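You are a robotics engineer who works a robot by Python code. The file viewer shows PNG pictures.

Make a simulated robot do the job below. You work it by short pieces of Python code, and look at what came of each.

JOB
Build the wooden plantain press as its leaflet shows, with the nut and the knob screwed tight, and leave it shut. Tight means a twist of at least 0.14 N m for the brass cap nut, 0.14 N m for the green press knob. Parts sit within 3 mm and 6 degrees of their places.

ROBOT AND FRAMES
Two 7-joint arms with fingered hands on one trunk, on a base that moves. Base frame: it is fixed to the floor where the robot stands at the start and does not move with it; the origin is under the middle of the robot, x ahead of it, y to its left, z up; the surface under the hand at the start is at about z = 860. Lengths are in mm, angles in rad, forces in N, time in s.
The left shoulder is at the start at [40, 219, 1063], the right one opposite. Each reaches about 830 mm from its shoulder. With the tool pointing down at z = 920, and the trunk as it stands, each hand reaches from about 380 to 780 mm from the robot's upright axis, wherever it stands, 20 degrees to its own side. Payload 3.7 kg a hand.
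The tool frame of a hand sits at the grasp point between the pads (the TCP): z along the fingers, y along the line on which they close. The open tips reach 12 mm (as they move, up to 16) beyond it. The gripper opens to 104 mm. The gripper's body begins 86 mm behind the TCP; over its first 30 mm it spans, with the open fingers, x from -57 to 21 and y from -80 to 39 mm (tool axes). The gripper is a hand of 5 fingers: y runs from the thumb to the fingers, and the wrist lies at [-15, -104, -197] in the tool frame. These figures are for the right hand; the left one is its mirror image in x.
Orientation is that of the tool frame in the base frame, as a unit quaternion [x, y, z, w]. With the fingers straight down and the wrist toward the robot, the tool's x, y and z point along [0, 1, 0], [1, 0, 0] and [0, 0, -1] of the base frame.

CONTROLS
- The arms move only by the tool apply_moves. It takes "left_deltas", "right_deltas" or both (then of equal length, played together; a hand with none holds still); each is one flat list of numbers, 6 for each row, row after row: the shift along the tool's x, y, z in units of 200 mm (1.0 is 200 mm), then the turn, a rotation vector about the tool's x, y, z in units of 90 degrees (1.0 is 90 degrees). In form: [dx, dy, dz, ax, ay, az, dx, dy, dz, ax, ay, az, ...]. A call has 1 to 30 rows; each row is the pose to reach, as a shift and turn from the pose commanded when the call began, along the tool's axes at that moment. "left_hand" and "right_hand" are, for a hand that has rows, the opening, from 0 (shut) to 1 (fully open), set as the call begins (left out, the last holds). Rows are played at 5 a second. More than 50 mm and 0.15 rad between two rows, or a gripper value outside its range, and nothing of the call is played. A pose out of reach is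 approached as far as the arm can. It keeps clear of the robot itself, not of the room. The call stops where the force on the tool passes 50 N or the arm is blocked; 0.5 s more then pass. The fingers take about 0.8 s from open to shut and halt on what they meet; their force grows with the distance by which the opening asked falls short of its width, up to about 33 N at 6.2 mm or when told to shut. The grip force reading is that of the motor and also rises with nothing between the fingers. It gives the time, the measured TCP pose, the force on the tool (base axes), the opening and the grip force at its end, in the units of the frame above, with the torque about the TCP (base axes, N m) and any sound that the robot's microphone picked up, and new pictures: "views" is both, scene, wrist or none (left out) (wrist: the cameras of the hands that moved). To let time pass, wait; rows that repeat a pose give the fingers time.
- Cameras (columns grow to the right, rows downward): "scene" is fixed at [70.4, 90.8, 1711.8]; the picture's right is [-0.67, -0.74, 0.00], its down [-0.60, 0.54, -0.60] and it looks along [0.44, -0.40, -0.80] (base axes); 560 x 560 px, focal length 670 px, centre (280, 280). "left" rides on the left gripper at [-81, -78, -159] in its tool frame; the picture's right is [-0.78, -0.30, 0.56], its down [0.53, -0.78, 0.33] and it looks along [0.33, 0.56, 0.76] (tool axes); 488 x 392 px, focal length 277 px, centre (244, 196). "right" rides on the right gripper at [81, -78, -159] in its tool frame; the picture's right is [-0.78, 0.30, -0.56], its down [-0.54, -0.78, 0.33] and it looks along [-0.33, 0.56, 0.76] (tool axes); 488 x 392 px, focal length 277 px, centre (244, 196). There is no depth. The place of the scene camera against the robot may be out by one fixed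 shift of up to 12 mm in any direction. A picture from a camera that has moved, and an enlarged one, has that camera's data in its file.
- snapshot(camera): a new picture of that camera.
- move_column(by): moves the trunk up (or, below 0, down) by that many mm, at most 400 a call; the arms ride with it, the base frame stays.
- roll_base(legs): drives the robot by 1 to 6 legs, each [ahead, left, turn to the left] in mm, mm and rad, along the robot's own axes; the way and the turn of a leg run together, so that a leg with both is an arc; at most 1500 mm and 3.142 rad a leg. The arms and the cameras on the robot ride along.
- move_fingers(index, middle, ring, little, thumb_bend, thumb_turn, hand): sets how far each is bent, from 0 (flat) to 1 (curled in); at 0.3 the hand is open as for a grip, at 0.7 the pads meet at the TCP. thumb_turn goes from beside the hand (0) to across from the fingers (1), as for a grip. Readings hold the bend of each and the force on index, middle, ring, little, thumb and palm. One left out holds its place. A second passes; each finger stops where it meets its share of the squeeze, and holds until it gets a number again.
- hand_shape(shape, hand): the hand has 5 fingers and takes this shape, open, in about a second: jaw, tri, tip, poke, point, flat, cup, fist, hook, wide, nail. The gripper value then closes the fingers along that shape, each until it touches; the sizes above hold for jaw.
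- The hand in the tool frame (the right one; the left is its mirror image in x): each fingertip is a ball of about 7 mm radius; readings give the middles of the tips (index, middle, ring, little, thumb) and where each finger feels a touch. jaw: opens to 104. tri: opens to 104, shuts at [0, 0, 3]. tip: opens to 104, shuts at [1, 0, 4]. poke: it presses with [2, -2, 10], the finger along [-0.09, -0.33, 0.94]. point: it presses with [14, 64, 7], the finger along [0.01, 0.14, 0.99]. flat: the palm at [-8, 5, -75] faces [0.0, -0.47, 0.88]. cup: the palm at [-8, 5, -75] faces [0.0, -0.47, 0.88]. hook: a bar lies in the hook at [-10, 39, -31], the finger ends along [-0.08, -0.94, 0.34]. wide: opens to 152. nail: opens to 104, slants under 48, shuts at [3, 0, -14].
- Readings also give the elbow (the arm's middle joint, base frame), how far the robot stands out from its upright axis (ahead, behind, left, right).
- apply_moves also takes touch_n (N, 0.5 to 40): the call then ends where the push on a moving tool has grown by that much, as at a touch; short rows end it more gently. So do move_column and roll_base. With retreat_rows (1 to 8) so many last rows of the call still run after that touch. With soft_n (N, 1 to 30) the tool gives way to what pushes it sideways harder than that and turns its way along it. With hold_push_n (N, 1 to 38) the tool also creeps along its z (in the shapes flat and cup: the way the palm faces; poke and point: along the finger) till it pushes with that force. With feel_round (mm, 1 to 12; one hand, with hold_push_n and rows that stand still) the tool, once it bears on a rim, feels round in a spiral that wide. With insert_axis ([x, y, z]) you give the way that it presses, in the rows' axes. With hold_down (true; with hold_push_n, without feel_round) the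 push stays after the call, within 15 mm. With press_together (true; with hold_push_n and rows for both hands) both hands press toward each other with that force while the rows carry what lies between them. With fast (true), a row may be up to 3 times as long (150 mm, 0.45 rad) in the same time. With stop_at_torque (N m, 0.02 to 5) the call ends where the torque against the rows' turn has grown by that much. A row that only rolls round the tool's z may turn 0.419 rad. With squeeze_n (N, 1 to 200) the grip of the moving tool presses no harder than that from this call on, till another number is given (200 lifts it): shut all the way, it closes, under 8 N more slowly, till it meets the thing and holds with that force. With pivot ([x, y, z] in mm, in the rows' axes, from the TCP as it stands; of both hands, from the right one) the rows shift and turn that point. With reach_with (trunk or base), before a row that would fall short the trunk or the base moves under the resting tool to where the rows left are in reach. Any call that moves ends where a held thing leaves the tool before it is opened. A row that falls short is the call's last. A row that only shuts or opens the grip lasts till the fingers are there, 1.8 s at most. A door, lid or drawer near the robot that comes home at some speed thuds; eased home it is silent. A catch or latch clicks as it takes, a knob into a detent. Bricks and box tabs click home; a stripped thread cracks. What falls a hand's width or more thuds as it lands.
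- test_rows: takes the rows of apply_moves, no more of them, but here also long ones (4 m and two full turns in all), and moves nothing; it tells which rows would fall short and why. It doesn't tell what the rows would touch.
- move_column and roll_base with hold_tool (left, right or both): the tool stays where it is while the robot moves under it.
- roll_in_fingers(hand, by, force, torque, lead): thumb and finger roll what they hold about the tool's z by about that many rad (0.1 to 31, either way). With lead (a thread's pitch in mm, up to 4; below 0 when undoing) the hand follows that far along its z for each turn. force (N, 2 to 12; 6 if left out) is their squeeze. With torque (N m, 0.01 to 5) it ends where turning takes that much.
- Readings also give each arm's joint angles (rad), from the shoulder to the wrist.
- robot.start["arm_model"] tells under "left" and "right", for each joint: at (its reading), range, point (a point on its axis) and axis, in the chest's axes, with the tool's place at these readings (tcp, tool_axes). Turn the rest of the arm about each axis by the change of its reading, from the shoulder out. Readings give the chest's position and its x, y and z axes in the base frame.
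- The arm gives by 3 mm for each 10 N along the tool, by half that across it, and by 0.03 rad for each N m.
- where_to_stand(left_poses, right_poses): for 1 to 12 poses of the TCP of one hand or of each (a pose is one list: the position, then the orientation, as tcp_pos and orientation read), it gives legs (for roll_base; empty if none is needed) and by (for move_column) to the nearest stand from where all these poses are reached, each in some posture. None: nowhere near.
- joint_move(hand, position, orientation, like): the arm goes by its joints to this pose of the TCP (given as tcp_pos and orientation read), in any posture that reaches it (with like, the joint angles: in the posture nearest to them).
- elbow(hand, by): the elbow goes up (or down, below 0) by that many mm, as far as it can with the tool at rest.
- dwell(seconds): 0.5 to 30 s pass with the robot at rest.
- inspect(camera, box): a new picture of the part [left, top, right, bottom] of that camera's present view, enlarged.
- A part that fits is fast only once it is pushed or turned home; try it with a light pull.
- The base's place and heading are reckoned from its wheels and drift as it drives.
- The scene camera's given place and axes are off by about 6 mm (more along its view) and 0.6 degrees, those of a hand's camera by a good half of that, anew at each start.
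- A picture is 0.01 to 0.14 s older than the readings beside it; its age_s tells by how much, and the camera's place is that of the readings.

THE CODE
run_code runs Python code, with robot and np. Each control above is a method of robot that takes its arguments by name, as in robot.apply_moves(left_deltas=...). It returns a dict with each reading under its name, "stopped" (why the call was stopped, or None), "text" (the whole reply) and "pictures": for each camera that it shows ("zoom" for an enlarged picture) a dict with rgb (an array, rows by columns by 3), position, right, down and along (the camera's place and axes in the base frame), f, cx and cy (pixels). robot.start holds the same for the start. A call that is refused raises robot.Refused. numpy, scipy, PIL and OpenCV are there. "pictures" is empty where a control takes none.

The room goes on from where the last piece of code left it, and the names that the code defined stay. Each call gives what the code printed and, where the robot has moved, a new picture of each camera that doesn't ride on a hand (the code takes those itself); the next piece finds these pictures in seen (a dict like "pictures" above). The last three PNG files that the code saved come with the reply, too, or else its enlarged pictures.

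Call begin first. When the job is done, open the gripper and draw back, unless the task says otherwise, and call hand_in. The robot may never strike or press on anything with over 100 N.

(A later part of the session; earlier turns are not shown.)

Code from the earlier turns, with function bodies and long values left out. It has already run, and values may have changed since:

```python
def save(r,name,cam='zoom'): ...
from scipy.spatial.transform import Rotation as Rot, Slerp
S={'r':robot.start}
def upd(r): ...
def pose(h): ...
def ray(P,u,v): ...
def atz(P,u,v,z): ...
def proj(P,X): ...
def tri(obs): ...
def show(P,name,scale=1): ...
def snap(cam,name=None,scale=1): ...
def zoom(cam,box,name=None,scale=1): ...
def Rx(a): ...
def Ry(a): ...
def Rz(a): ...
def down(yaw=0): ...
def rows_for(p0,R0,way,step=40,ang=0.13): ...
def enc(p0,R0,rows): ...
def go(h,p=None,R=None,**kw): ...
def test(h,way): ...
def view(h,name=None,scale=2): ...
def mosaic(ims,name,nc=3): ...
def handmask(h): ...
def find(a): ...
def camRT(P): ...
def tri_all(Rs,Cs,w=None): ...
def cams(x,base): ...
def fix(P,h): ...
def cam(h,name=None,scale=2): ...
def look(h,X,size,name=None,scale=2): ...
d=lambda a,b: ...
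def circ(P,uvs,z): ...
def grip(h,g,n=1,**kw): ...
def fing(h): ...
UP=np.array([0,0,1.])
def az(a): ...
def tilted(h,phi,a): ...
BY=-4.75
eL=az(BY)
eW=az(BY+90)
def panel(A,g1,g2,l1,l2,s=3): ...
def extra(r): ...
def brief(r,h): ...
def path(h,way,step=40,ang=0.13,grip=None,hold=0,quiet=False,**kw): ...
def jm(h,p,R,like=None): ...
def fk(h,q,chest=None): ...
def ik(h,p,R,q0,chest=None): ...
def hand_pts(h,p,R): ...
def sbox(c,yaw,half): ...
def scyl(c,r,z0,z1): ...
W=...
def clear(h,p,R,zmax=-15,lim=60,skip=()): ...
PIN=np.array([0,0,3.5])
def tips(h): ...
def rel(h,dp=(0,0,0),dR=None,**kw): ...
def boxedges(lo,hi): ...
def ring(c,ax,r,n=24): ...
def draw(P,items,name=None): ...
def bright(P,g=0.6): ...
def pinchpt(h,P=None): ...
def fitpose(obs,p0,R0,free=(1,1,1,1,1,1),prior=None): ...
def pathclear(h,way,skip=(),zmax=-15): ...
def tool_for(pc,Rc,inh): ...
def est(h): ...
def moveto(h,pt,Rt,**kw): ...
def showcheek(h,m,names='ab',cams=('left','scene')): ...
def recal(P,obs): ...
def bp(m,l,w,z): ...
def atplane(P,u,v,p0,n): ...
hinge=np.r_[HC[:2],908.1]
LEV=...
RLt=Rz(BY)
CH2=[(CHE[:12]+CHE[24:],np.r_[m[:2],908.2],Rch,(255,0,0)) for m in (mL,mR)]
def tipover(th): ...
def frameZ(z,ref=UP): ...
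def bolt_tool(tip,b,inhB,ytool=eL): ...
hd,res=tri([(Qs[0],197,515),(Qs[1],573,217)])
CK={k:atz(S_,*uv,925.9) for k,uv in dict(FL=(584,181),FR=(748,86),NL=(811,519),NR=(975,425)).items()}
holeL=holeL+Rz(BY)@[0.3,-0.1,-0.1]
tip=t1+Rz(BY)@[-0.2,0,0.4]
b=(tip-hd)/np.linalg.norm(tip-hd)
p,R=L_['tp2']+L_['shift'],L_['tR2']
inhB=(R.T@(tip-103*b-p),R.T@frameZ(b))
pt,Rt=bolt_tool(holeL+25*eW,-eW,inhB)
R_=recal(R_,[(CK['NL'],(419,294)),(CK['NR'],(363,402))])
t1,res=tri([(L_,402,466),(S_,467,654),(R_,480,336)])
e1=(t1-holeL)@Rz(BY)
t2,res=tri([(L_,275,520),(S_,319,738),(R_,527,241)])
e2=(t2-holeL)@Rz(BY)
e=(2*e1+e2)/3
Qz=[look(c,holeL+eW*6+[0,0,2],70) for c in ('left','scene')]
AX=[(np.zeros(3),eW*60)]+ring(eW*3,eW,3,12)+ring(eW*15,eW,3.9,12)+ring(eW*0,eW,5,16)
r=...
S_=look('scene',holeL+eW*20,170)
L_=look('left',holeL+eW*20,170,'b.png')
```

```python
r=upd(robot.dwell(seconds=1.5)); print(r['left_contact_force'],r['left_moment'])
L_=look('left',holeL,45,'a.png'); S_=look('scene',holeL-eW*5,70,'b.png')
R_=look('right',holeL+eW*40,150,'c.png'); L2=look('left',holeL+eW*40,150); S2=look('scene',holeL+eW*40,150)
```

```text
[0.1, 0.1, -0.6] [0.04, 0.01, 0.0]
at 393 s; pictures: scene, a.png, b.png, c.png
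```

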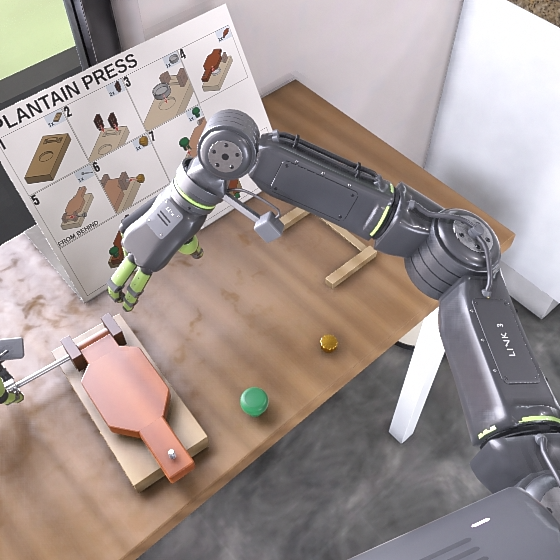

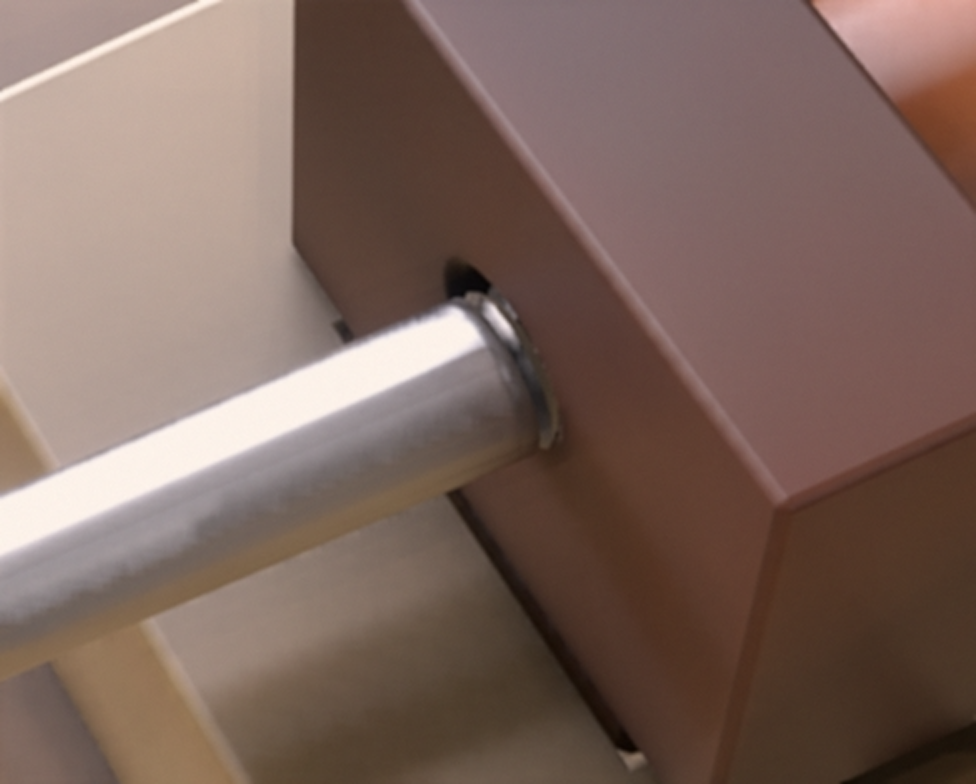

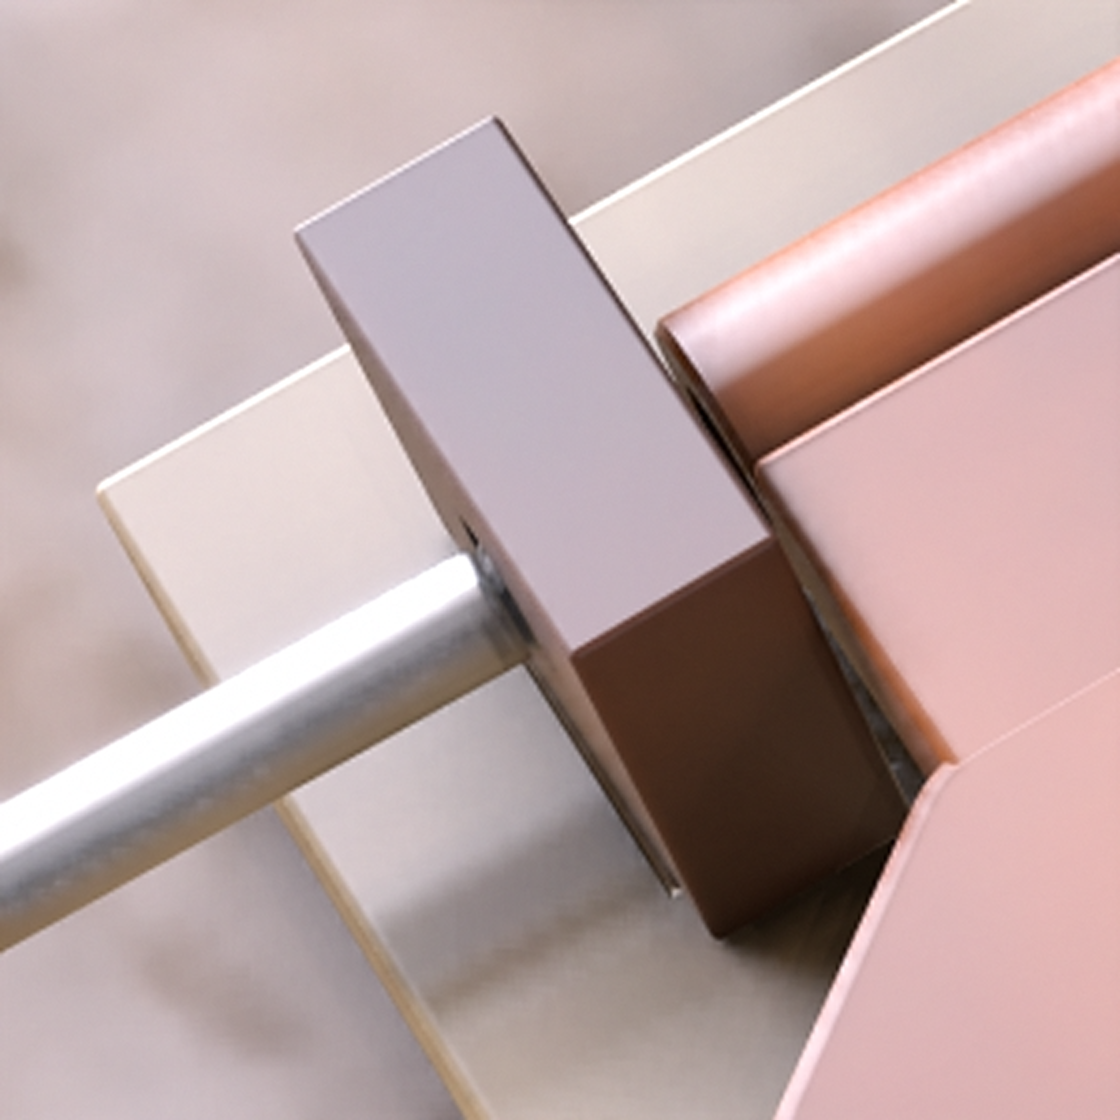

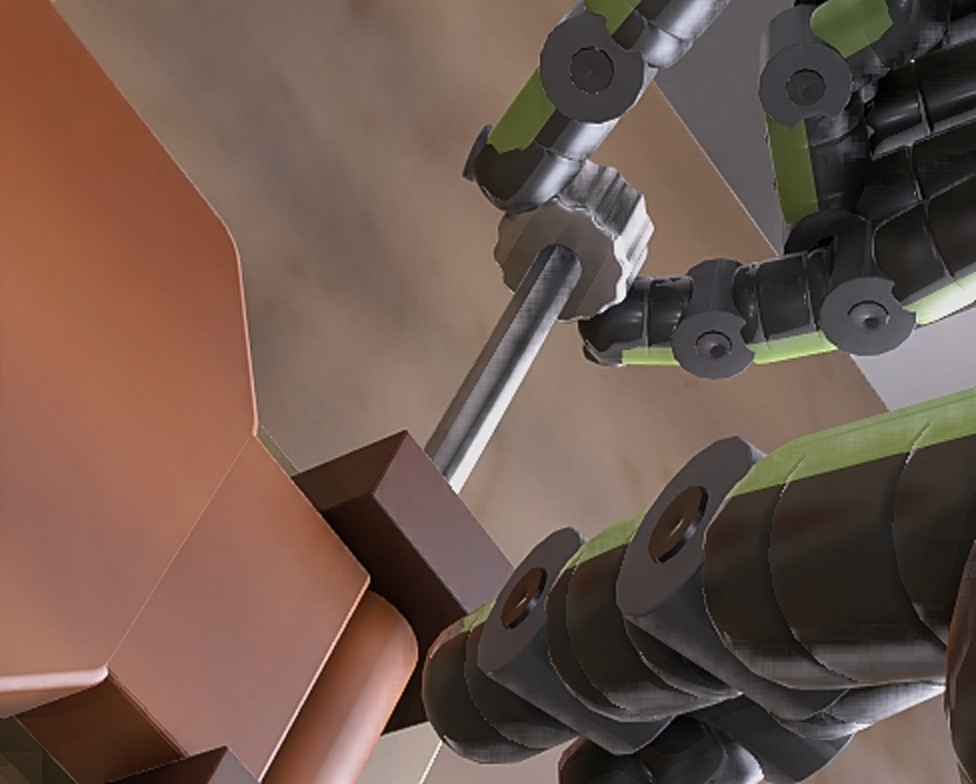

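```python
dR=Rz(0.6)@Rot.from_rotvec(-eL*np.radians(0.45)).as_matrix()
rel('left',eW*0.6,dR,hold=2)
L_=look('left',holeL,45,'a.png'); S_=look('scene',holeL-eW*5,70,'b.png')
```

```text
left t=394.2 pos [623.9, 88.9, 913.0] F [-0.1, 0.1, -0.6] M [0.01, -0.01, -0.01] open 13.1 ff 23.8 q [1.64, 0.58, -1.55, 1.42, 1.34, -0.98, 0.93]
   err [ 0.1 -0.4  0.6] ang [ 0.14  0.55 -0.12]
at 394 s; pictures: scene, a.png, b.png
```

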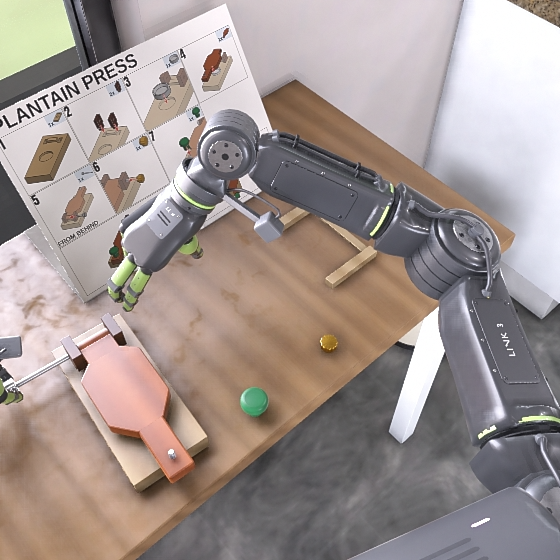

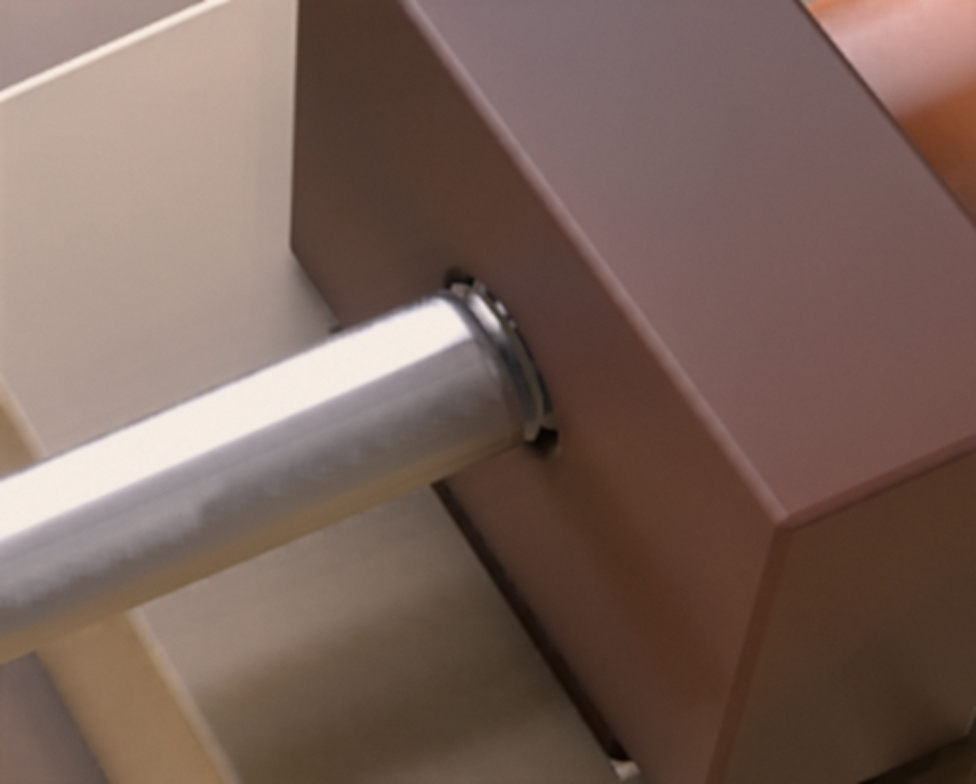

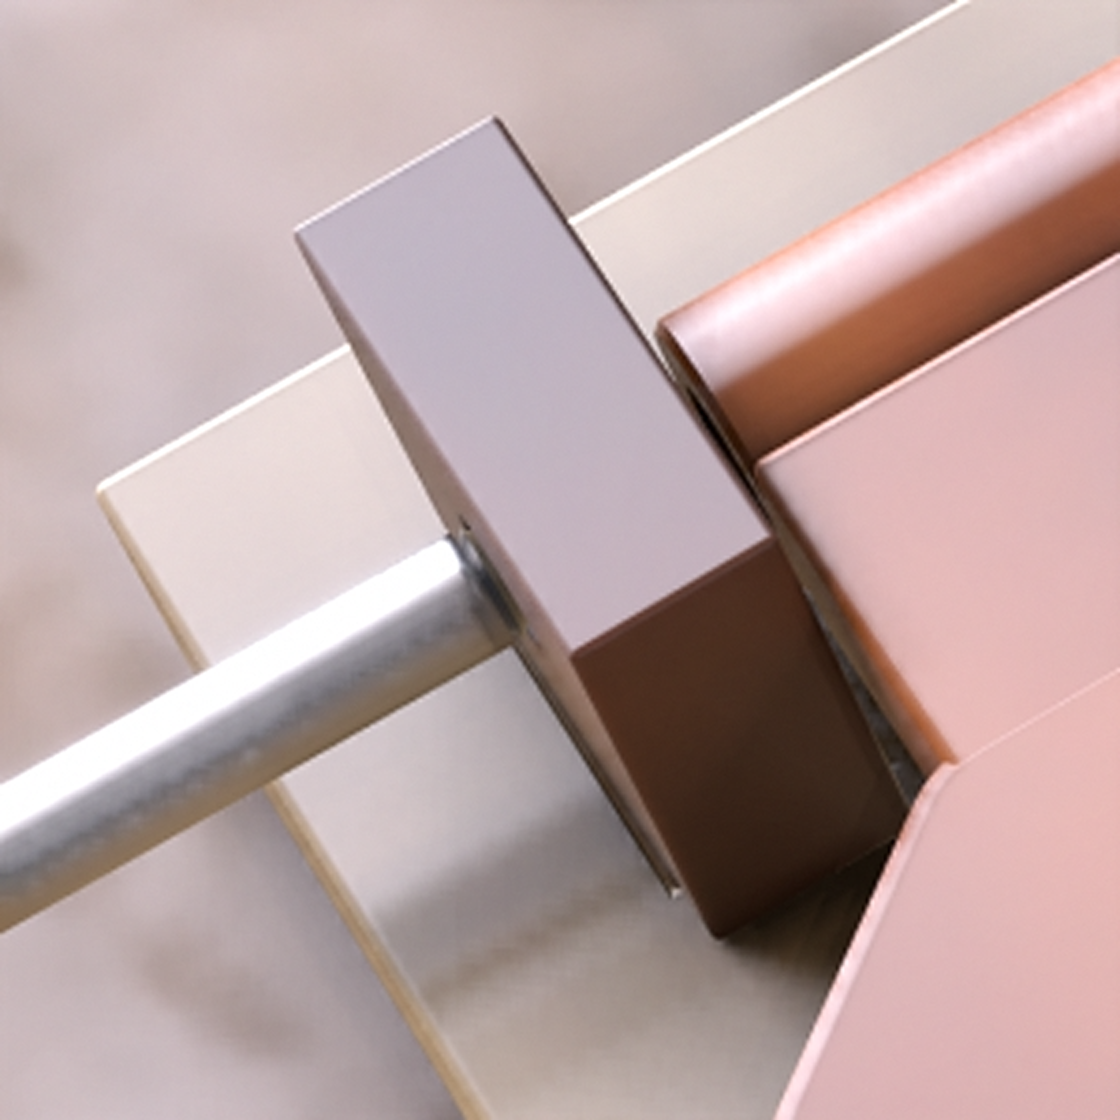

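```python
import inspect as _i
print(pose('left')); print(eW,eL,holeL,hinge)
print(S['r']['text'][:1800])
```

```text
(array([623.9,  88.9, 913. ]), array([[ 0.087,  0.996, -0.037],
       [ 0.948, -0.094, -0.303],
       [-0.305, -0.008, -0.952]]))
[0.083 0.997 0.   ] [ 0.997 -0.083  0.   ] [613.582   7.169 908.1  ] [610.19  -30.711 908.1  ]
time: 394.2
left_tcp_pos: [623.9, 88.9, 913.0]
left_orientation: [0.73, 0.665, -0.117, 0.101]
left_contact_force: [-0.1, 0.1, -0.6]
left_mean force: [0.16, 0.09, -0.61]
left_moment: [0.01, -0.01, -0.01]
left_opening: 13.1
left_finger_force: 23.8
left_shape: tip
left_bend: [0.64, 1.0, 1.0, 1.0, 0.63, 1.0]
left_finger forces: [23.8, 0.1, 0.0, 0.0, 23.9, 0.0]
left_fingertips: [[-0.7, 14.3, 3.6], [9.1, -3.0, -58.5], [24.5, -4.1, -66.6], [37.2, -6.2, -71.5], [-0.2, -16.7, 3.8]]
left_touch: [[-0.4, 10.7, 3.7], -, -, -, [-0.3, -11.8, 3.4]]
left_joint angles: [1.637, 0.585, -1.552, 1.424, 1.34, -0.981, 0.929]
left_elbow: [314.4, 377.7, 1080.6]
right_tcp_pos: [578.1, -140.1, 997.4]
right_orientation: [0.001, 0.992, 0.0, 0.128]
right_contact_force: [0.0, 0.8, -0.3]
right_mean force: [-0.18, 0.4, -0.45]
right_moment: [0.02, -0.04, 0.02]
right_opening: 101.4
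right_finger_force: 0.1
right_shape: tri
right_bend: [0.31, 0.3, 0.95, 0.96, 0.3, 0.97]
right_finger forces: [0.0, 0.0, 0.0, 0.1, 0.0, 0.0]
right_fingertips: [[9.4, 58.3, 2.8], [-8.9, 59.3, 3.9], [-25.3, -7.4, -55.0], [-36.0, -8.9, -61.9], [-0.3, -60.7, 1.9]]
right_joint angles: [1.648, 0.623, -1.239, 1.253, 1.892, -1.37, -0.991]
right_elbow: [305.7, -389.3, 1088.2]
left joints allow a turn about the tool's z of: [1.396, -1.571]
trunk travel left (down, up): [-298.0, 174.0]
robot x, y, heading: [-1.5, 0.6, -0.001]
stands out: [670.0, 399.0, 445.0, 464.0]
chest position: [2.5, -0.2, 1059.6]
chest axes: [[1.0, 0.0, -0.0028], [0.0, 1.0, 0.0002], [0.0028, -0.0002, 1.0]]
at 394 s; pictures: none, as the robot has not moved
```

```python
r=rel('left',-eW*12,step=1.5,touch_n=2.5); extra(r)
print(r['stopped'])
a=look('scene',holeL+eW*20,200,'a.png')
b=look('left',holeL+eW*20,140,'b.png')
```

```text
left t=395.5 pos [622.8, 87.6, 911.1] F [0.6, -0.4, -0.4] M [-0.01, -0.01, 0.01] open 13.1 ff 24.1 q [1.63, 0.58, -1.55, 1.43, 1.34, -0.98, 0.93]
   !! stopped in row 4 (left hand): the force on the tool changed by as much as was asked; the commanded pose now lies on the row's line, as far along as the tool got
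   err [-0.1 10.7 -1.9] ang [0. 0. 0.]
   !! stopped in row 4 (left hand): the force on the tool changed by as much as was asked; the commanded pose now lies on the row's line, as far along as the tool got
stopped in row 4 (left hand): the force on the tool changed by as much as was asked; the commanded pose now lies on the row's line, as far along as the tool got
at 396 s; pictures: scene, a.png, b.png
```

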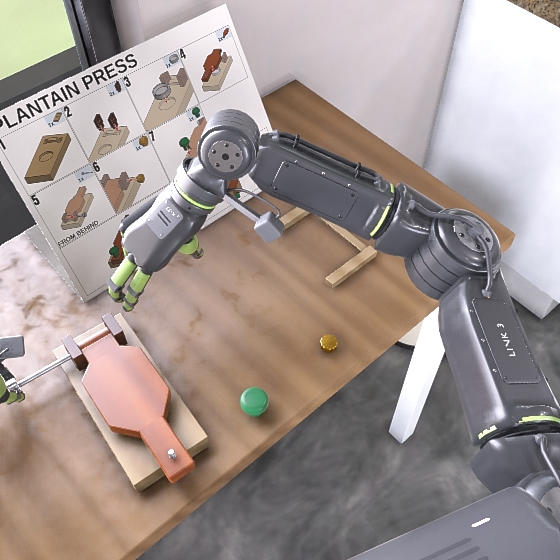

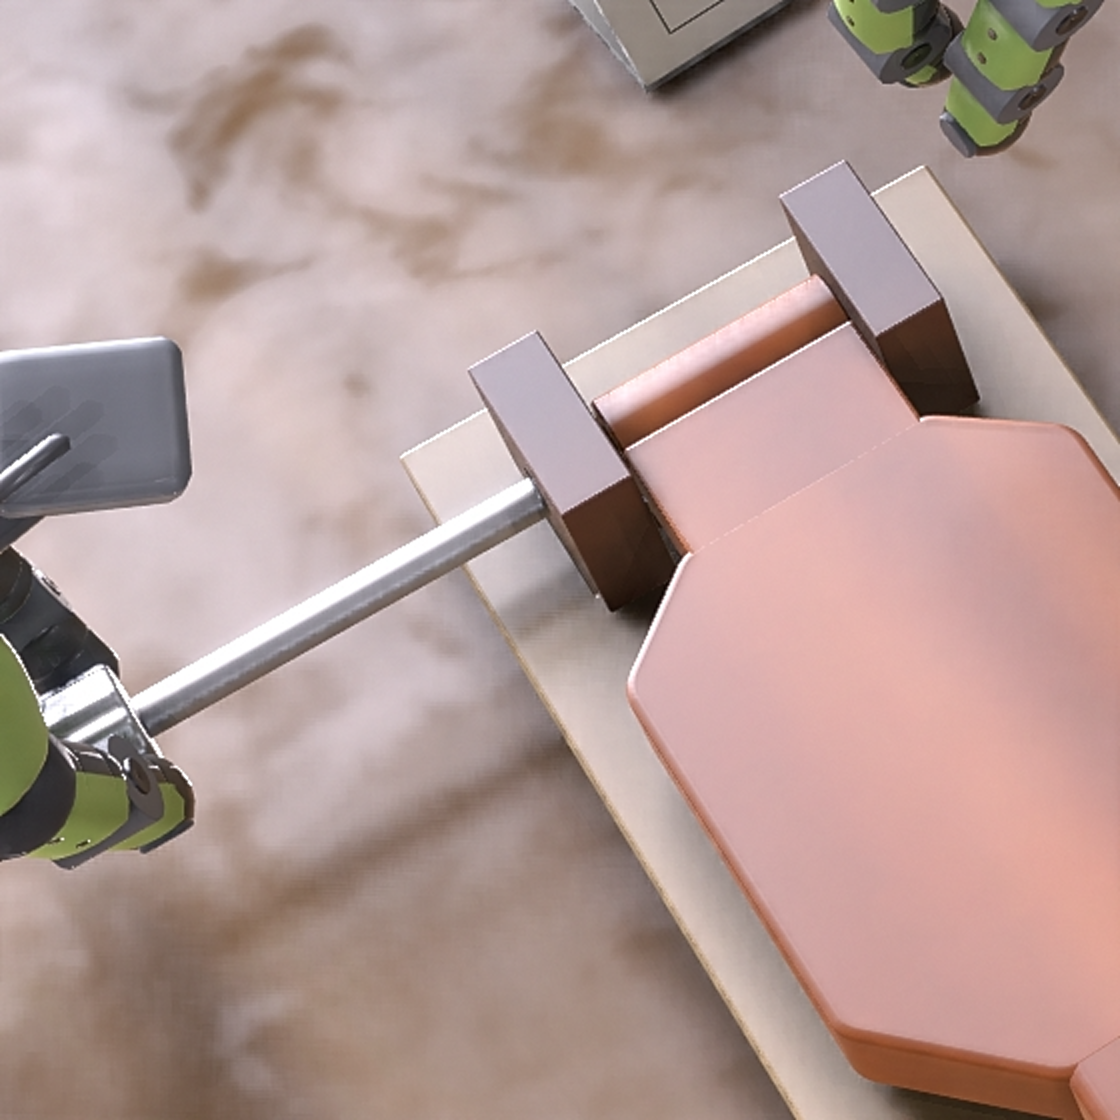

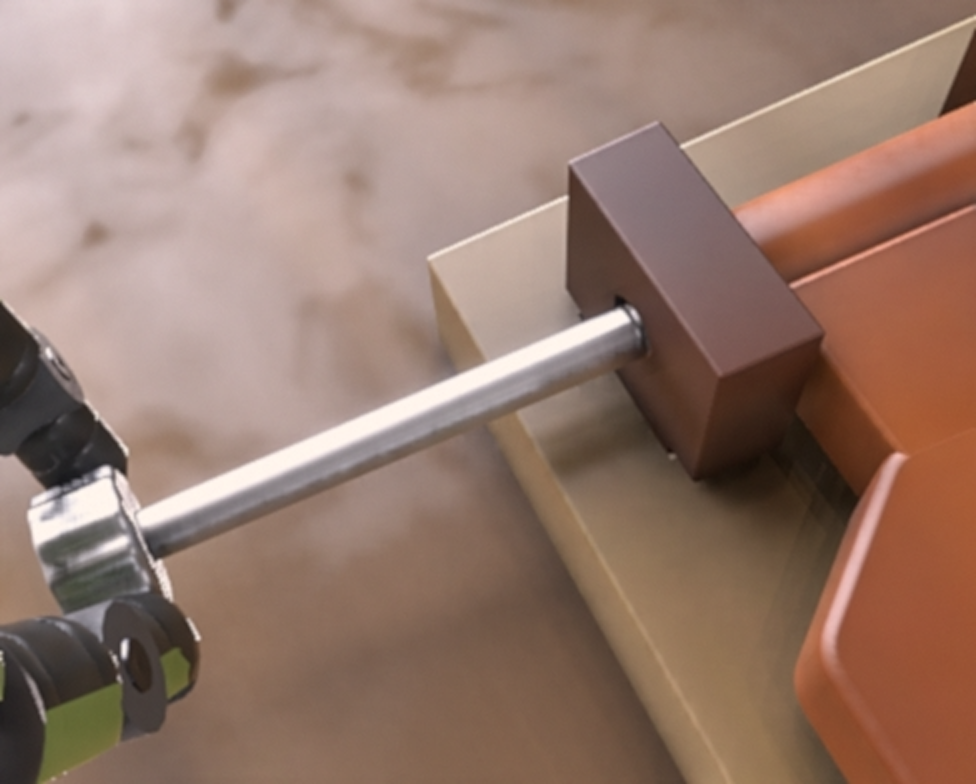

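```python
r=upd(robot.dwell(seconds=1.0)); print(r['left_mean force'] if 'left_mean force' in r else r['text'], r['left_tcp_pos'])
print(est('left'))
b=look('left',holeL,45,'b.png')
a=look('scene',holeL,120,'a.png')
c=look('right',holeL,160,'c.png')
```

```text
[0.45, -0.31, -0.98] [622.9, 88.1, 911.1]
(array([622.89 ,  87.933, 911.205]), array([[ 0.087,  0.996, -0.037],
       [ 0.948, -0.094, -0.304],
       [-0.306, -0.008, -0.952]]))
at 397 s; pictures: scene, b.png, a.png, c.png
```

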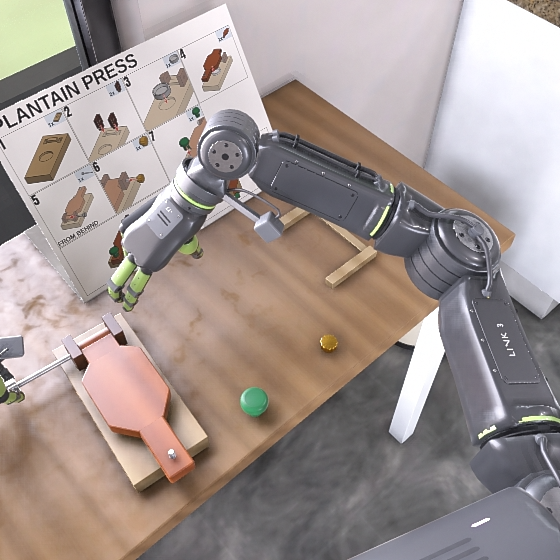

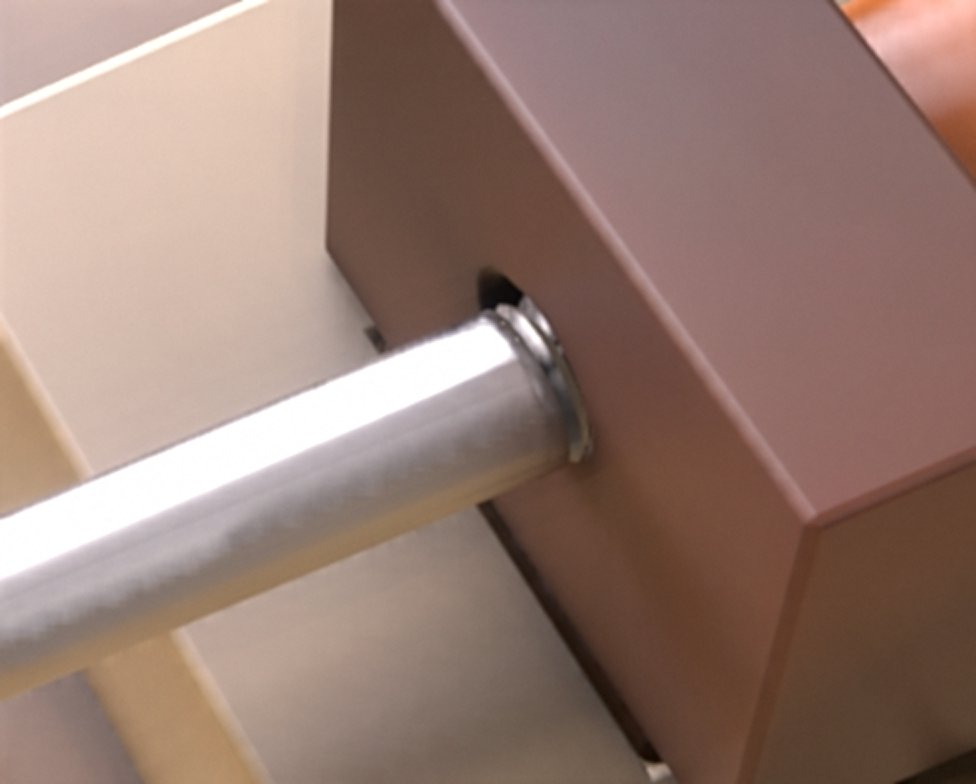

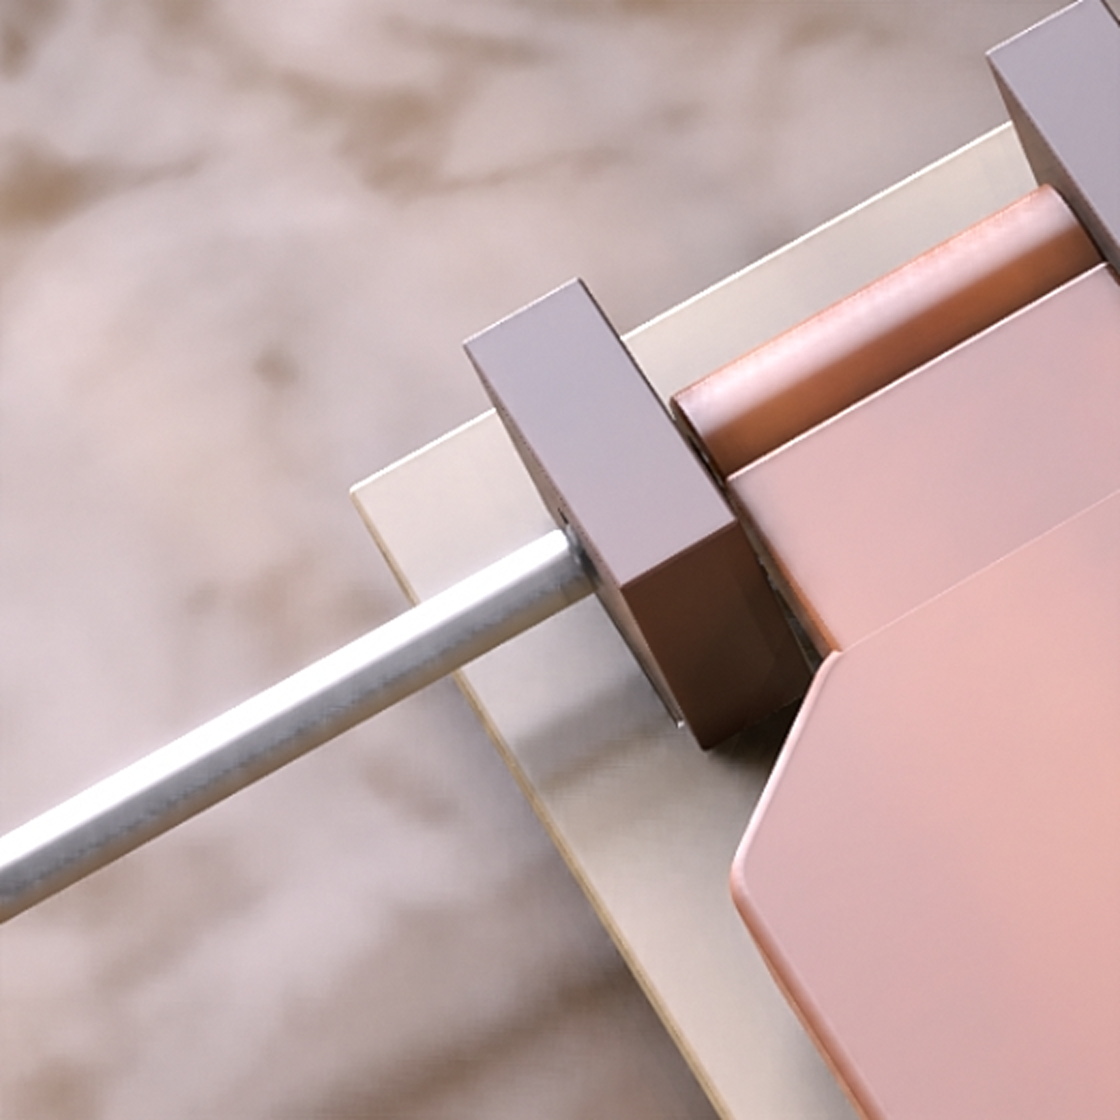

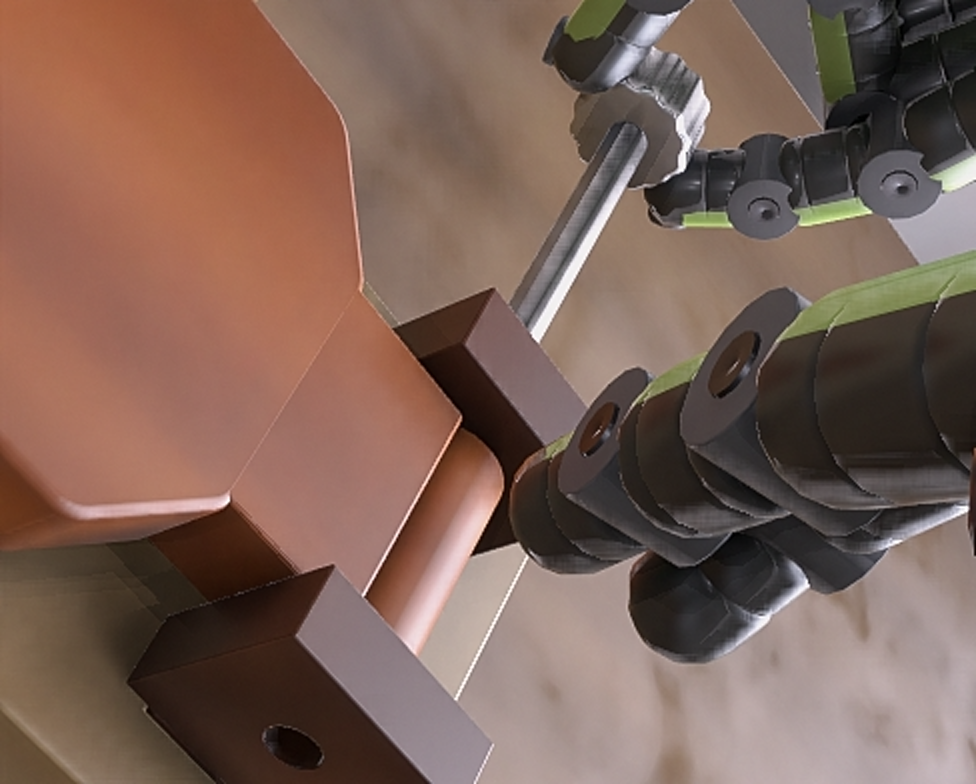

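```python
print(list(W.keys()) if isinstance(W,dict) else W)
def rotv(v,deg): return Rot.from_rotvec(np.array(v,float)/np.linalg.norm(v)*np.radians(deg)).as_matrix()
for lean in (20,30,40):
  for back in (0,15):
    Rb=rotv(eL,lean)@tilted('right',BY,back)
    tipc=hinge-eW*70; tipc[2]=878
    pb=tipc-Rb@np.array([2,-2,3.])
    print(lean,back,np.round(Rb[:,2],2),np.round(pb+Rb@[81,-78,-159]),clear('right',pb,Rb))
    test('right',[(pb+UP*80-eW*20,Rb),(pb,Rb)])
am=robot.start['arm_model']['right']
print({k:(v if k in('tcp',) else None) for k,v in am.items()})
print([j['range'] for j in am['joints']] if 'joints' in am else am)
```

```text
['table', 'base', 'block', 'knob', 'nut', 'leaflet', 'chR', 'chL', 'cup', 'cradle', 'lever', 'lever2', 'stud']
  clear {'table': (21, [-6, -44, -16]), 'base': (17, [-4, 30, -16]), 'block': (21, [-2, 40, -16]), 'leaflet': (48, [-56, 20, -38]), 'chR': (-2, [0, 42, -18]), 'chL': (60, [0, 42, -18]), 'lever': (36, [16, 38, -36]), 'lever2': (13, [0, 42, -18])}
20 0 [ 0.03  0.34 -0.94] [ 515. -220. 1004.] None
every row is in reach
right fingertips at the last pose, as now bent (base frame): [[603.0, -45.0, 898.0], [621.0, -46.0, 898.0], [630.0, -129.0, 931.0], [641.0, -133.0, 937.0], [603.0, -157.0, 859.0]]
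  clear {'table': (20, [6, -44, -16]), 'base': (14, [12, 32, -16]), 'block': (21, [0, 40, -16]), 'leaflet': (58, [-56, 12, -26]), 'chR': (-2, [0, 42, -18]), 'chL': (60, [0, 42, -18]), 'cup': (56, [14, 34, -16]), 'lever': (26, [16, 36, -38]), 'lever2': (13, [0, 42, -18])}
20 15 [ 0.29  0.31 -0.91] [ 477. -208.  980.] None
every row is in reach
right fingertips at the last pose, as now bent (base frame): [[603.0, -45.0, 897.0], [621.0, -46.0, 900.0], [614.0, -129.0, 935.0], [622.0, -134.0, 944.0], [602.0, -157.0, 859.0]]
  clear {'table': (13, [-6, -44, -16]), 'base': (20, [-14, 18, -20]), 'block': (29, [-2, 40, -16]), 'leaflet': (49, [-56, 20, -38]), 'chR': (5, [0, 42, -18]), 'lever': (37, [14, 34, -16]), 'lever2': (19, [0, 42, -18])}
30 0 [ 0.04  0.5  -0.87] [ 514. -240.  980.] None
every row is in reach
right fingertips at the last pose, as now bent (base frame): [[603.0, -50.0, 908.0], [621.0, -50.0, 907.0], [629.0, -138.0, 926.0], [640.0, -143.0, 931.0], [603.0, -153.0, 850.0]]
  clear {'table': (12, [6, -44, -16]), 'base': (19, [12, 32, -16]), 'block': (29, [4, 38, -16]), 'leaflet': (59, [-56, 12, -26]), 'chR': (4, [0, 42, -18]), 'cup': (59, [14, 34, -16]), 'lever': (28, [16, 40, -36]), 'lever2': (19, [0, 42, -18])}
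30 15 [ 0.3   0.46 -0.84] [ 475. -224.  958.] None
every row is in reach
right fingertips at the last pose, as now bent (base frame): [[603.0, -49.0, 906.0], [620.0, -51.0, 910.0], [613.0, -139.0, 930.0], [622.0, -145.0, 938.0], [603.0, -153.0, 850.0]]
  clear {'table': (6, [-6, -44, -16]), 'base': (23, [0, 30, -16]), 'block': (37, [0, 40, -16]), 'leaflet': (49, [-56, 14, -28]), 'chR': (12, [0, 42, -18]), 'cradle': (60, [-2, -150, -170]), 'lever': (38, [14, 34, -16]), 'lever2': (27, [0, 40, -16])}
40 0 [ 0.05  0.64 -0.77] [ 512. -256.  953.] None
every row is in reach
right fingertips at the last pose, as now bent (base frame): [[602.0, -56.0, 916.0], [620.0, -56.0, 916.0], [629.0, -145.0, 919.0], [639.0, -151.0, 924.0], [604.0, -147.0, 841.0]]
  clear {'table': (4, [6, -44, -16]), 'base': (22, [6, 30, -16]), 'block': (36, [10, 36, -16]), 'leaflet': (59, [-56, 12, -26]), 'chR': (12, [0, 42, -18]), 'lever': (32, [16, 40, -36]), 'lever2': (27, [0, 42, -18])}
40 15 [ 0.31  0.6  -0.74] [ 475. -236.  933.] None
every row is in reach
right fingertips at the last pose, as now bent (base frame): [[602.0, -55.0, 915.0], [620.0, -58.0, 918.0], [613.0, -147.0, 923.0], [621.0, -155.0, 930.0], [603.0, -148.0, 842.0]]
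{'at': None, 'range': None, 'point': None, 'axis': None, 'slides': None, 'tcp': [395.1, -402.5, 124.9], 'tool_axes': None}
{'at': [1.99352, 1.15628, -0.9252, 1.59855, 1.4844, -2.01219, 0.3927], 'range': [[-1.15192, 2.96706], [-0.40143, 2.56563], [-2.56563, 2.56563], [0.03491, 2.51327], [-2.86234, 2.86234], [-2.00713, 2.00713], [-3.00197, 3.00197]], 'point': [[38.4, -148.7, 0.9], [38.3, -217.2, 1.1], [73.3, -304.2, 17.0], [163.2, -500.9, 71.1], [209.0, -486.4, 154.0], [290.3, -417.0, 322.0], [323.5, -417.1, 278.1]], 'axis': [[0.0, -1.0, 0.0018], [0.4116, -0.0017, -0.9114], [0.3671, -0.915, 0.1675], [-0.8307, -0.2414, 0.5017], [0.4083, 0.3485, 0.8437], [0.3055, -0.9231, 0.2335], [0.6033, -0.0021, -0.7975]], 'slides': [False, False, False, False, False, False, False], 'tcp': [395.1, -402.5, 124.9], 'tool_axes': [[-0.0003, 1.0, -0.0028], [1.0, 0.0003, 0.0019], [0.0019, -0.0028, -1.0]]}
at 397 s; pictures: scene
```

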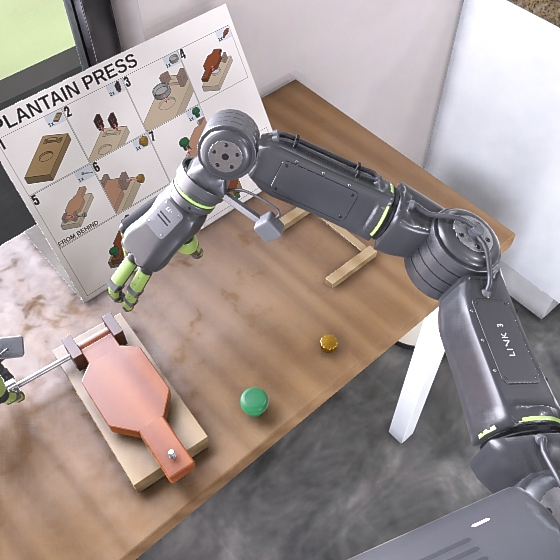

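```python
for lean in (15,25,35):
  for back in (0,15):
    Rb=rotv(eL,lean)@rotv(eW,-back)@down(BY)
    tipc=hinge-eW*63; tipc[2]=878
    pb=tipc-Rb@np.array([2,-2,3.])
    print(lean,back,np.round(Rb[:,2],2),np.round(Rb[:,1],2),'cam',np.round(pb+Rb@[81,-78,-159]),clear('right',pb,Rb))
    test('right',[(pb+UP*80-eW*40,Rb),(pb,Rb)])
print(down(BY))
```

```text
clear {'table': (26, [-54, 4, -20]), 'base': (10, [12, 32, -16]), 'block': (45, [10, -30, -16]), 'leaflet': (58, [8, 46, -34]), 'chR': (24, [10, -30, -16]), 'cup': (51, [10, -40, -16]), 'lever': (18, [12, -40, -22]), 'lever2': (35, [14, -36, -22])}
15 0 [ 0.02  0.26 -0.97] [ 1.   -0.08 -0.  ] cam [ 532.  -53. 1055.] None
every row is in reach
right fingertips at the last pose, as now bent (base frame): [[666.0, -93.0, 880.0], [666.0, -111.0, 874.0], [597.0, -136.0, 927.0], [595.0, -148.0, 931.0], [548.0, -92.0, 878.0]]
  clear {'table': (23, [-14, -36, -16]), 'base': (3, [10, -40, -16]), 'block': (45, [10, -30, -16]), 'chR': (23, [14, 34, -16]), 'cup': (45, [14, -38, -26]), 'lever': (13, [14, -38, -26]), 'lever2': (32, [14, -36, -22])}
15 15 [ 0.28  0.23 -0.93] [ 0.96 -0.15  0.25] cam [ 493.  -43. 1031.] None
every row is in reach
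right fingertips at the last pose, as now bent (base frame): [[664.0, -97.0, 895.0], [664.0, -114.0, 889.0], [583.0, -134.0, 924.0], [579.0, -146.0, 927.0], [550.0, -89.0, 864.0]]
  clear {'table': (15, [-54, 4, -20]), 'base': (12, [14, 34, -16]), 'block': (48, [10, -30, -16]), 'leaflet': (59, [8, 46, -34]), 'chR': (28, [10, -30, -16]), 'cup': (53, [10, -40, -16]), 'lever': (22, [10, -40, -16]), 'lever2': (40, [14, -36, -22])}
25 0 [ 0.03  0.42 -0.91] [ 1.   -0.08 -0.  ] cam [ 529.  -84. 1058.] None
every row is in reach
right fingertips at the last pose, as now bent (base frame): [[666.0, -94.0, 881.0], [666.0, -110.0, 872.0], [597.0, -143.0, 919.0], [595.0, -156.0, 921.0], [548.0, -93.0, 878.0]]
  clear {'table': (16, [-54, 4, -20]), 'base': (5, [10, -40, -16]), 'block': (47, [10, -30, -16]), 'chR': (26, [10, -30, -16]), 'cup': (47, [12, -40, -22]), 'lever': (16, [12, -40, -22]), 'lever2': (36, [14, -36, -22])}
25 15 [ 0.29  0.39 -0.88] [ 0.95 -0.19  0.23] cam [ 491.  -70. 1035.] None
every row is in reach
right fingertips at the last pose, as now bent (base frame): [[664.0, -100.0, 895.0], [663.0, -116.0, 887.0], [582.0, -141.0, 916.0], [578.0, -153.0, 917.0], [550.0, -86.0, 864.0]]
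  clear {'table': (5, [-54, 4, -20]), 'base': (14, [14, 34, -16]), 'block': (51, [10, -30, -16]), 'leaflet': (59, [8, 46, -34]), 'chR': (31, [10, -30, -16]), 'cup': (56, [10, -40, -16]), 'lever': (25, [10, -40, -16]), 'lever2': (44, [12, -34, -18])}
35 0 [ 0.05  0.57 -0.82] [ 1.   -0.08 -0.  ] cam [ 527. -115. 1056.] None
every row is in reach
right fingertips at the last pose, as now bent (base frame): [[666.0, -94.0, 882.0], [666.0, -109.0, 871.0], [596.0, -150.0, 910.0], [594.0, -163.0, 909.0], [548.0, -93.0, 877.0]]
  clear {'table': (5, [-54, 4, -20]), 'base': (7, [10, -40, -16]), 'block': (49, [10, -30, -16]), 'chR': (28, [10, -30, -16]), 'cup': (49, [8, -42, -16]), 'lever': (19, [12, -40, -22]), 'lever2': (39, [12, -34, -18])}
35 15 [ 0.3   0.53 -0.79] [ 0.95 -0.23  0.21] cam [ 489.  -98. 1035.] None
every row is in reach
right fingertips at the last pose, as now bent (base frame): [[663.0, -103.0, 895.0], [663.0, -118.0, 884.0], [582.0, -147.0, 907.0], [578.0, -159.0, 906.0], [550.0, -84.0, 865.0]]
[[ 0.083  0.997  0.   ]
 [ 0.997 -0.083  0.   ]
 [ 0.     0.    -1.   ]]
at 397 s; pictures: scene
```

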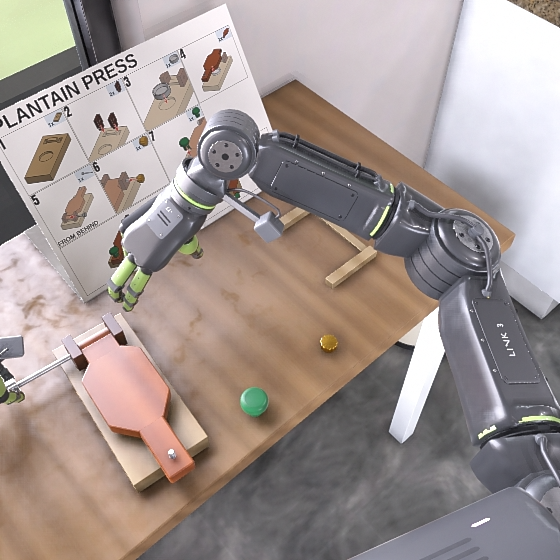

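```python
Rb=rotv(eL,28)@down(BY)
tipc=hinge-eW*63; tipc[2]=881
pbs=tipc-Rb@PIN
upd(robot.hand_shape(shape='tip',hand='right'))
grip('right',0.0,3,squeeze_n=10)
way=[(pbs+UP*90-eW*40,Rb),(pbs-eW*15+UP*20,Rb),(pbs-eW*15,Rb)]
pathclear('right',way); test('right',way)
r=path('right',way[:2]); extra(r)
a=look('scene',hinge,300,'a.png')
```

```text
right tip open 60.8 ff 0.0 bend [0.34, 0.93, 0.95, 0.96, 0.63, 1.0] forces [0.0, 0.0, 0.1, 0.0, 0.1, 0.0] 
    tips [[2.1, 51.7, 3.5], [-8.9, -4.5, -47.0], [-25.3, -6.7, -56.4], [-36.0, -8.9, -61.9], [-0.6, -18.3, 2.8]] stopped None
  pathclear {'table': 18, 'base': 25, 'chR': 40, 'lever': 35, 'lever2': 55}
every row is in reach
right fingertips at the last pose, as now bent (base frame): [[658.0, -114.0, 881.0], [598.0, -141.0, 921.0], [593.0, -159.0, 922.0], [591.0, -172.0, 922.0], [589.0, -109.0, 881.0]]
right t=408.2 pos [604.5, -111.3, 903.3] F [0.0, -0.4, 0.5] M [-0.01, -0.01, 0.01] open 19.3 ff 0.2 q [1.55, 0.75, -1.5, 1.62, 1.19, -0.91, 1.24]
   err [ 0.9 -1.2 -0.8] ang [-0.07 -0.02 -0.18]
at 409 s; pictures: scene, a.png
```

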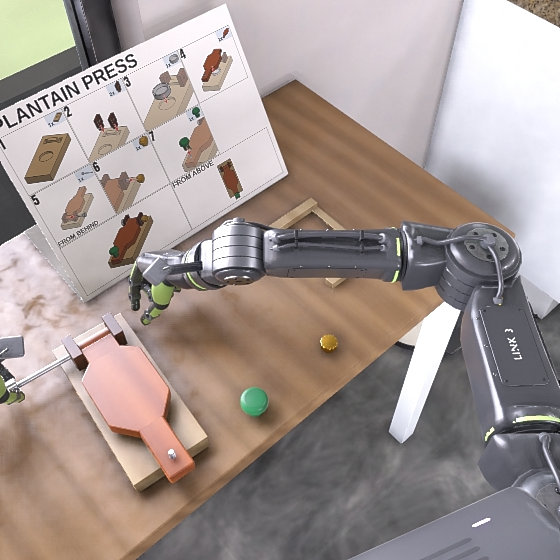

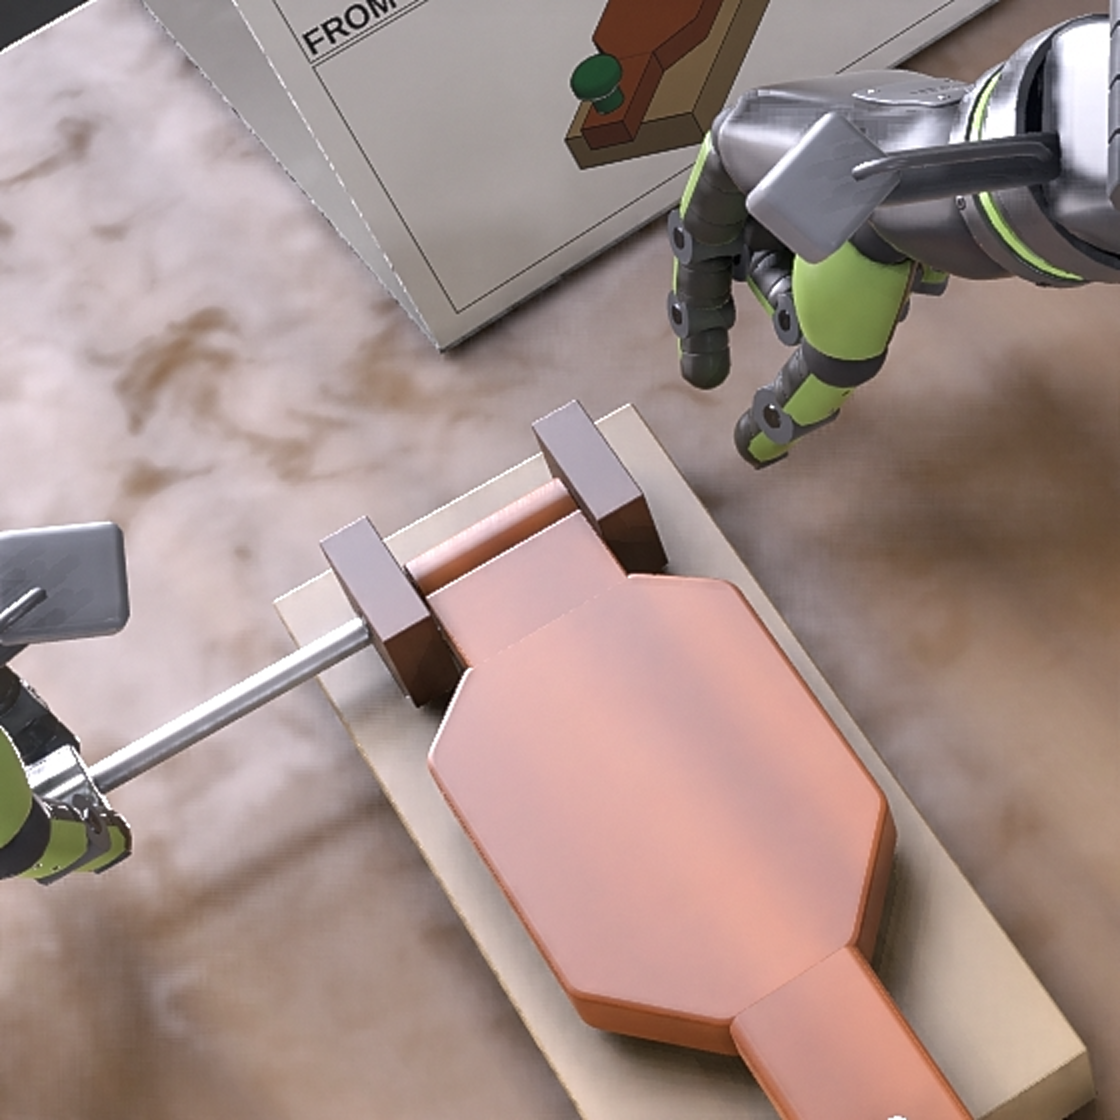

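```python
grip('right',0.0,4,squeeze_n=20)
print(tips('right'))
r=moveto('right',pbs-eW*8,Rb,step=10); 
print(tips('right')[[0,4]], (tips('right')[[0,4]]-hinge)@eW)
r=rel('right',eW*9,step=1.0,touch_n=1.5); extra(r)
r=upd(robot.dwell(seconds=0.6)); print(r['right_mean force'],r['right_touch'],(tips('right')[[0,4]]-hinge)@eW)
a=look('scene',hinge,200,'a.png'); c=look('right',hinge-eW*50,140,'c.png')
```

```text
right tip open 0.1 ff 20.1 bend [0.69, 0.97, 0.99, 1.0, 0.7, 1.0] forces [0.0, 0.0, 0.0, 0.1, 0.0, 0.0] 
    tips [[1.9, 3.9, 3.4], [-9.3, -3.8, -52.3], [-24.2, -6.9, -61.1], [-35.5, -7.5, -65.5], [-3.3, -3.1, 2.2]] stopped None
[[ 608.468 -108.176  900.888]
 [ 597.681 -143.368  944.847]
 [ 593.105 -160.324  945.64 ]
 [ 591.472 -172.272  944.233]
 [ 601.051 -112.711  899.509]]
right t=411.8 pos [603.3, -102.8, 884.4] F [-1.3, 0.4, -0.4] M [-0.03, 0.03, 0.0] open 0.1 ff 19.9 q [1.51, 0.73, -1.51, 1.62, 1.16, -0.89, 1.26]
   err [-0.3  0.   1.1] ang [-0.03  0.25  0.28]
[[ 608.5   -100.316  881.722]
 [ 596.194 -102.406  879.812]] [-69.506 -72.608]
right t=414.0 pos [604.5, -98.5, 883.2] F [-0.2, 0.4, 0.2] M [-0.01, -0.01, 0.01] open 0.1 ff 20.3 q [1.51, 0.72, -1.51, 1.62, 1.14, -0.89, 1.27]
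   !! stopped in row 8 (right hand): the force on the tool changed by as much as was asked; the commanded pose now lies on the row's line, as far along as the tool got
   err [ 0.5 -4.7 -1.2] ang [ 0.18  0.05 -0.24]
   !! stopped in row 8 (right hand): the force on the tool changed by as much as was asked; the commanded pose now lies on the row's line, as far along as the tool got
Traceback (most recent call last):
  File "code102", line 6, in <module>
    r=upd(robot.dwell(seconds=0.6)); print(r['right_mean force'],r['right_touch'],(tips('right')[[0,4]]-hinge)@eW)
                                                                 ~^^^^^^^^^^^^^^^
KeyError: 'right_touch'
at 415 s; pictures: scene
```

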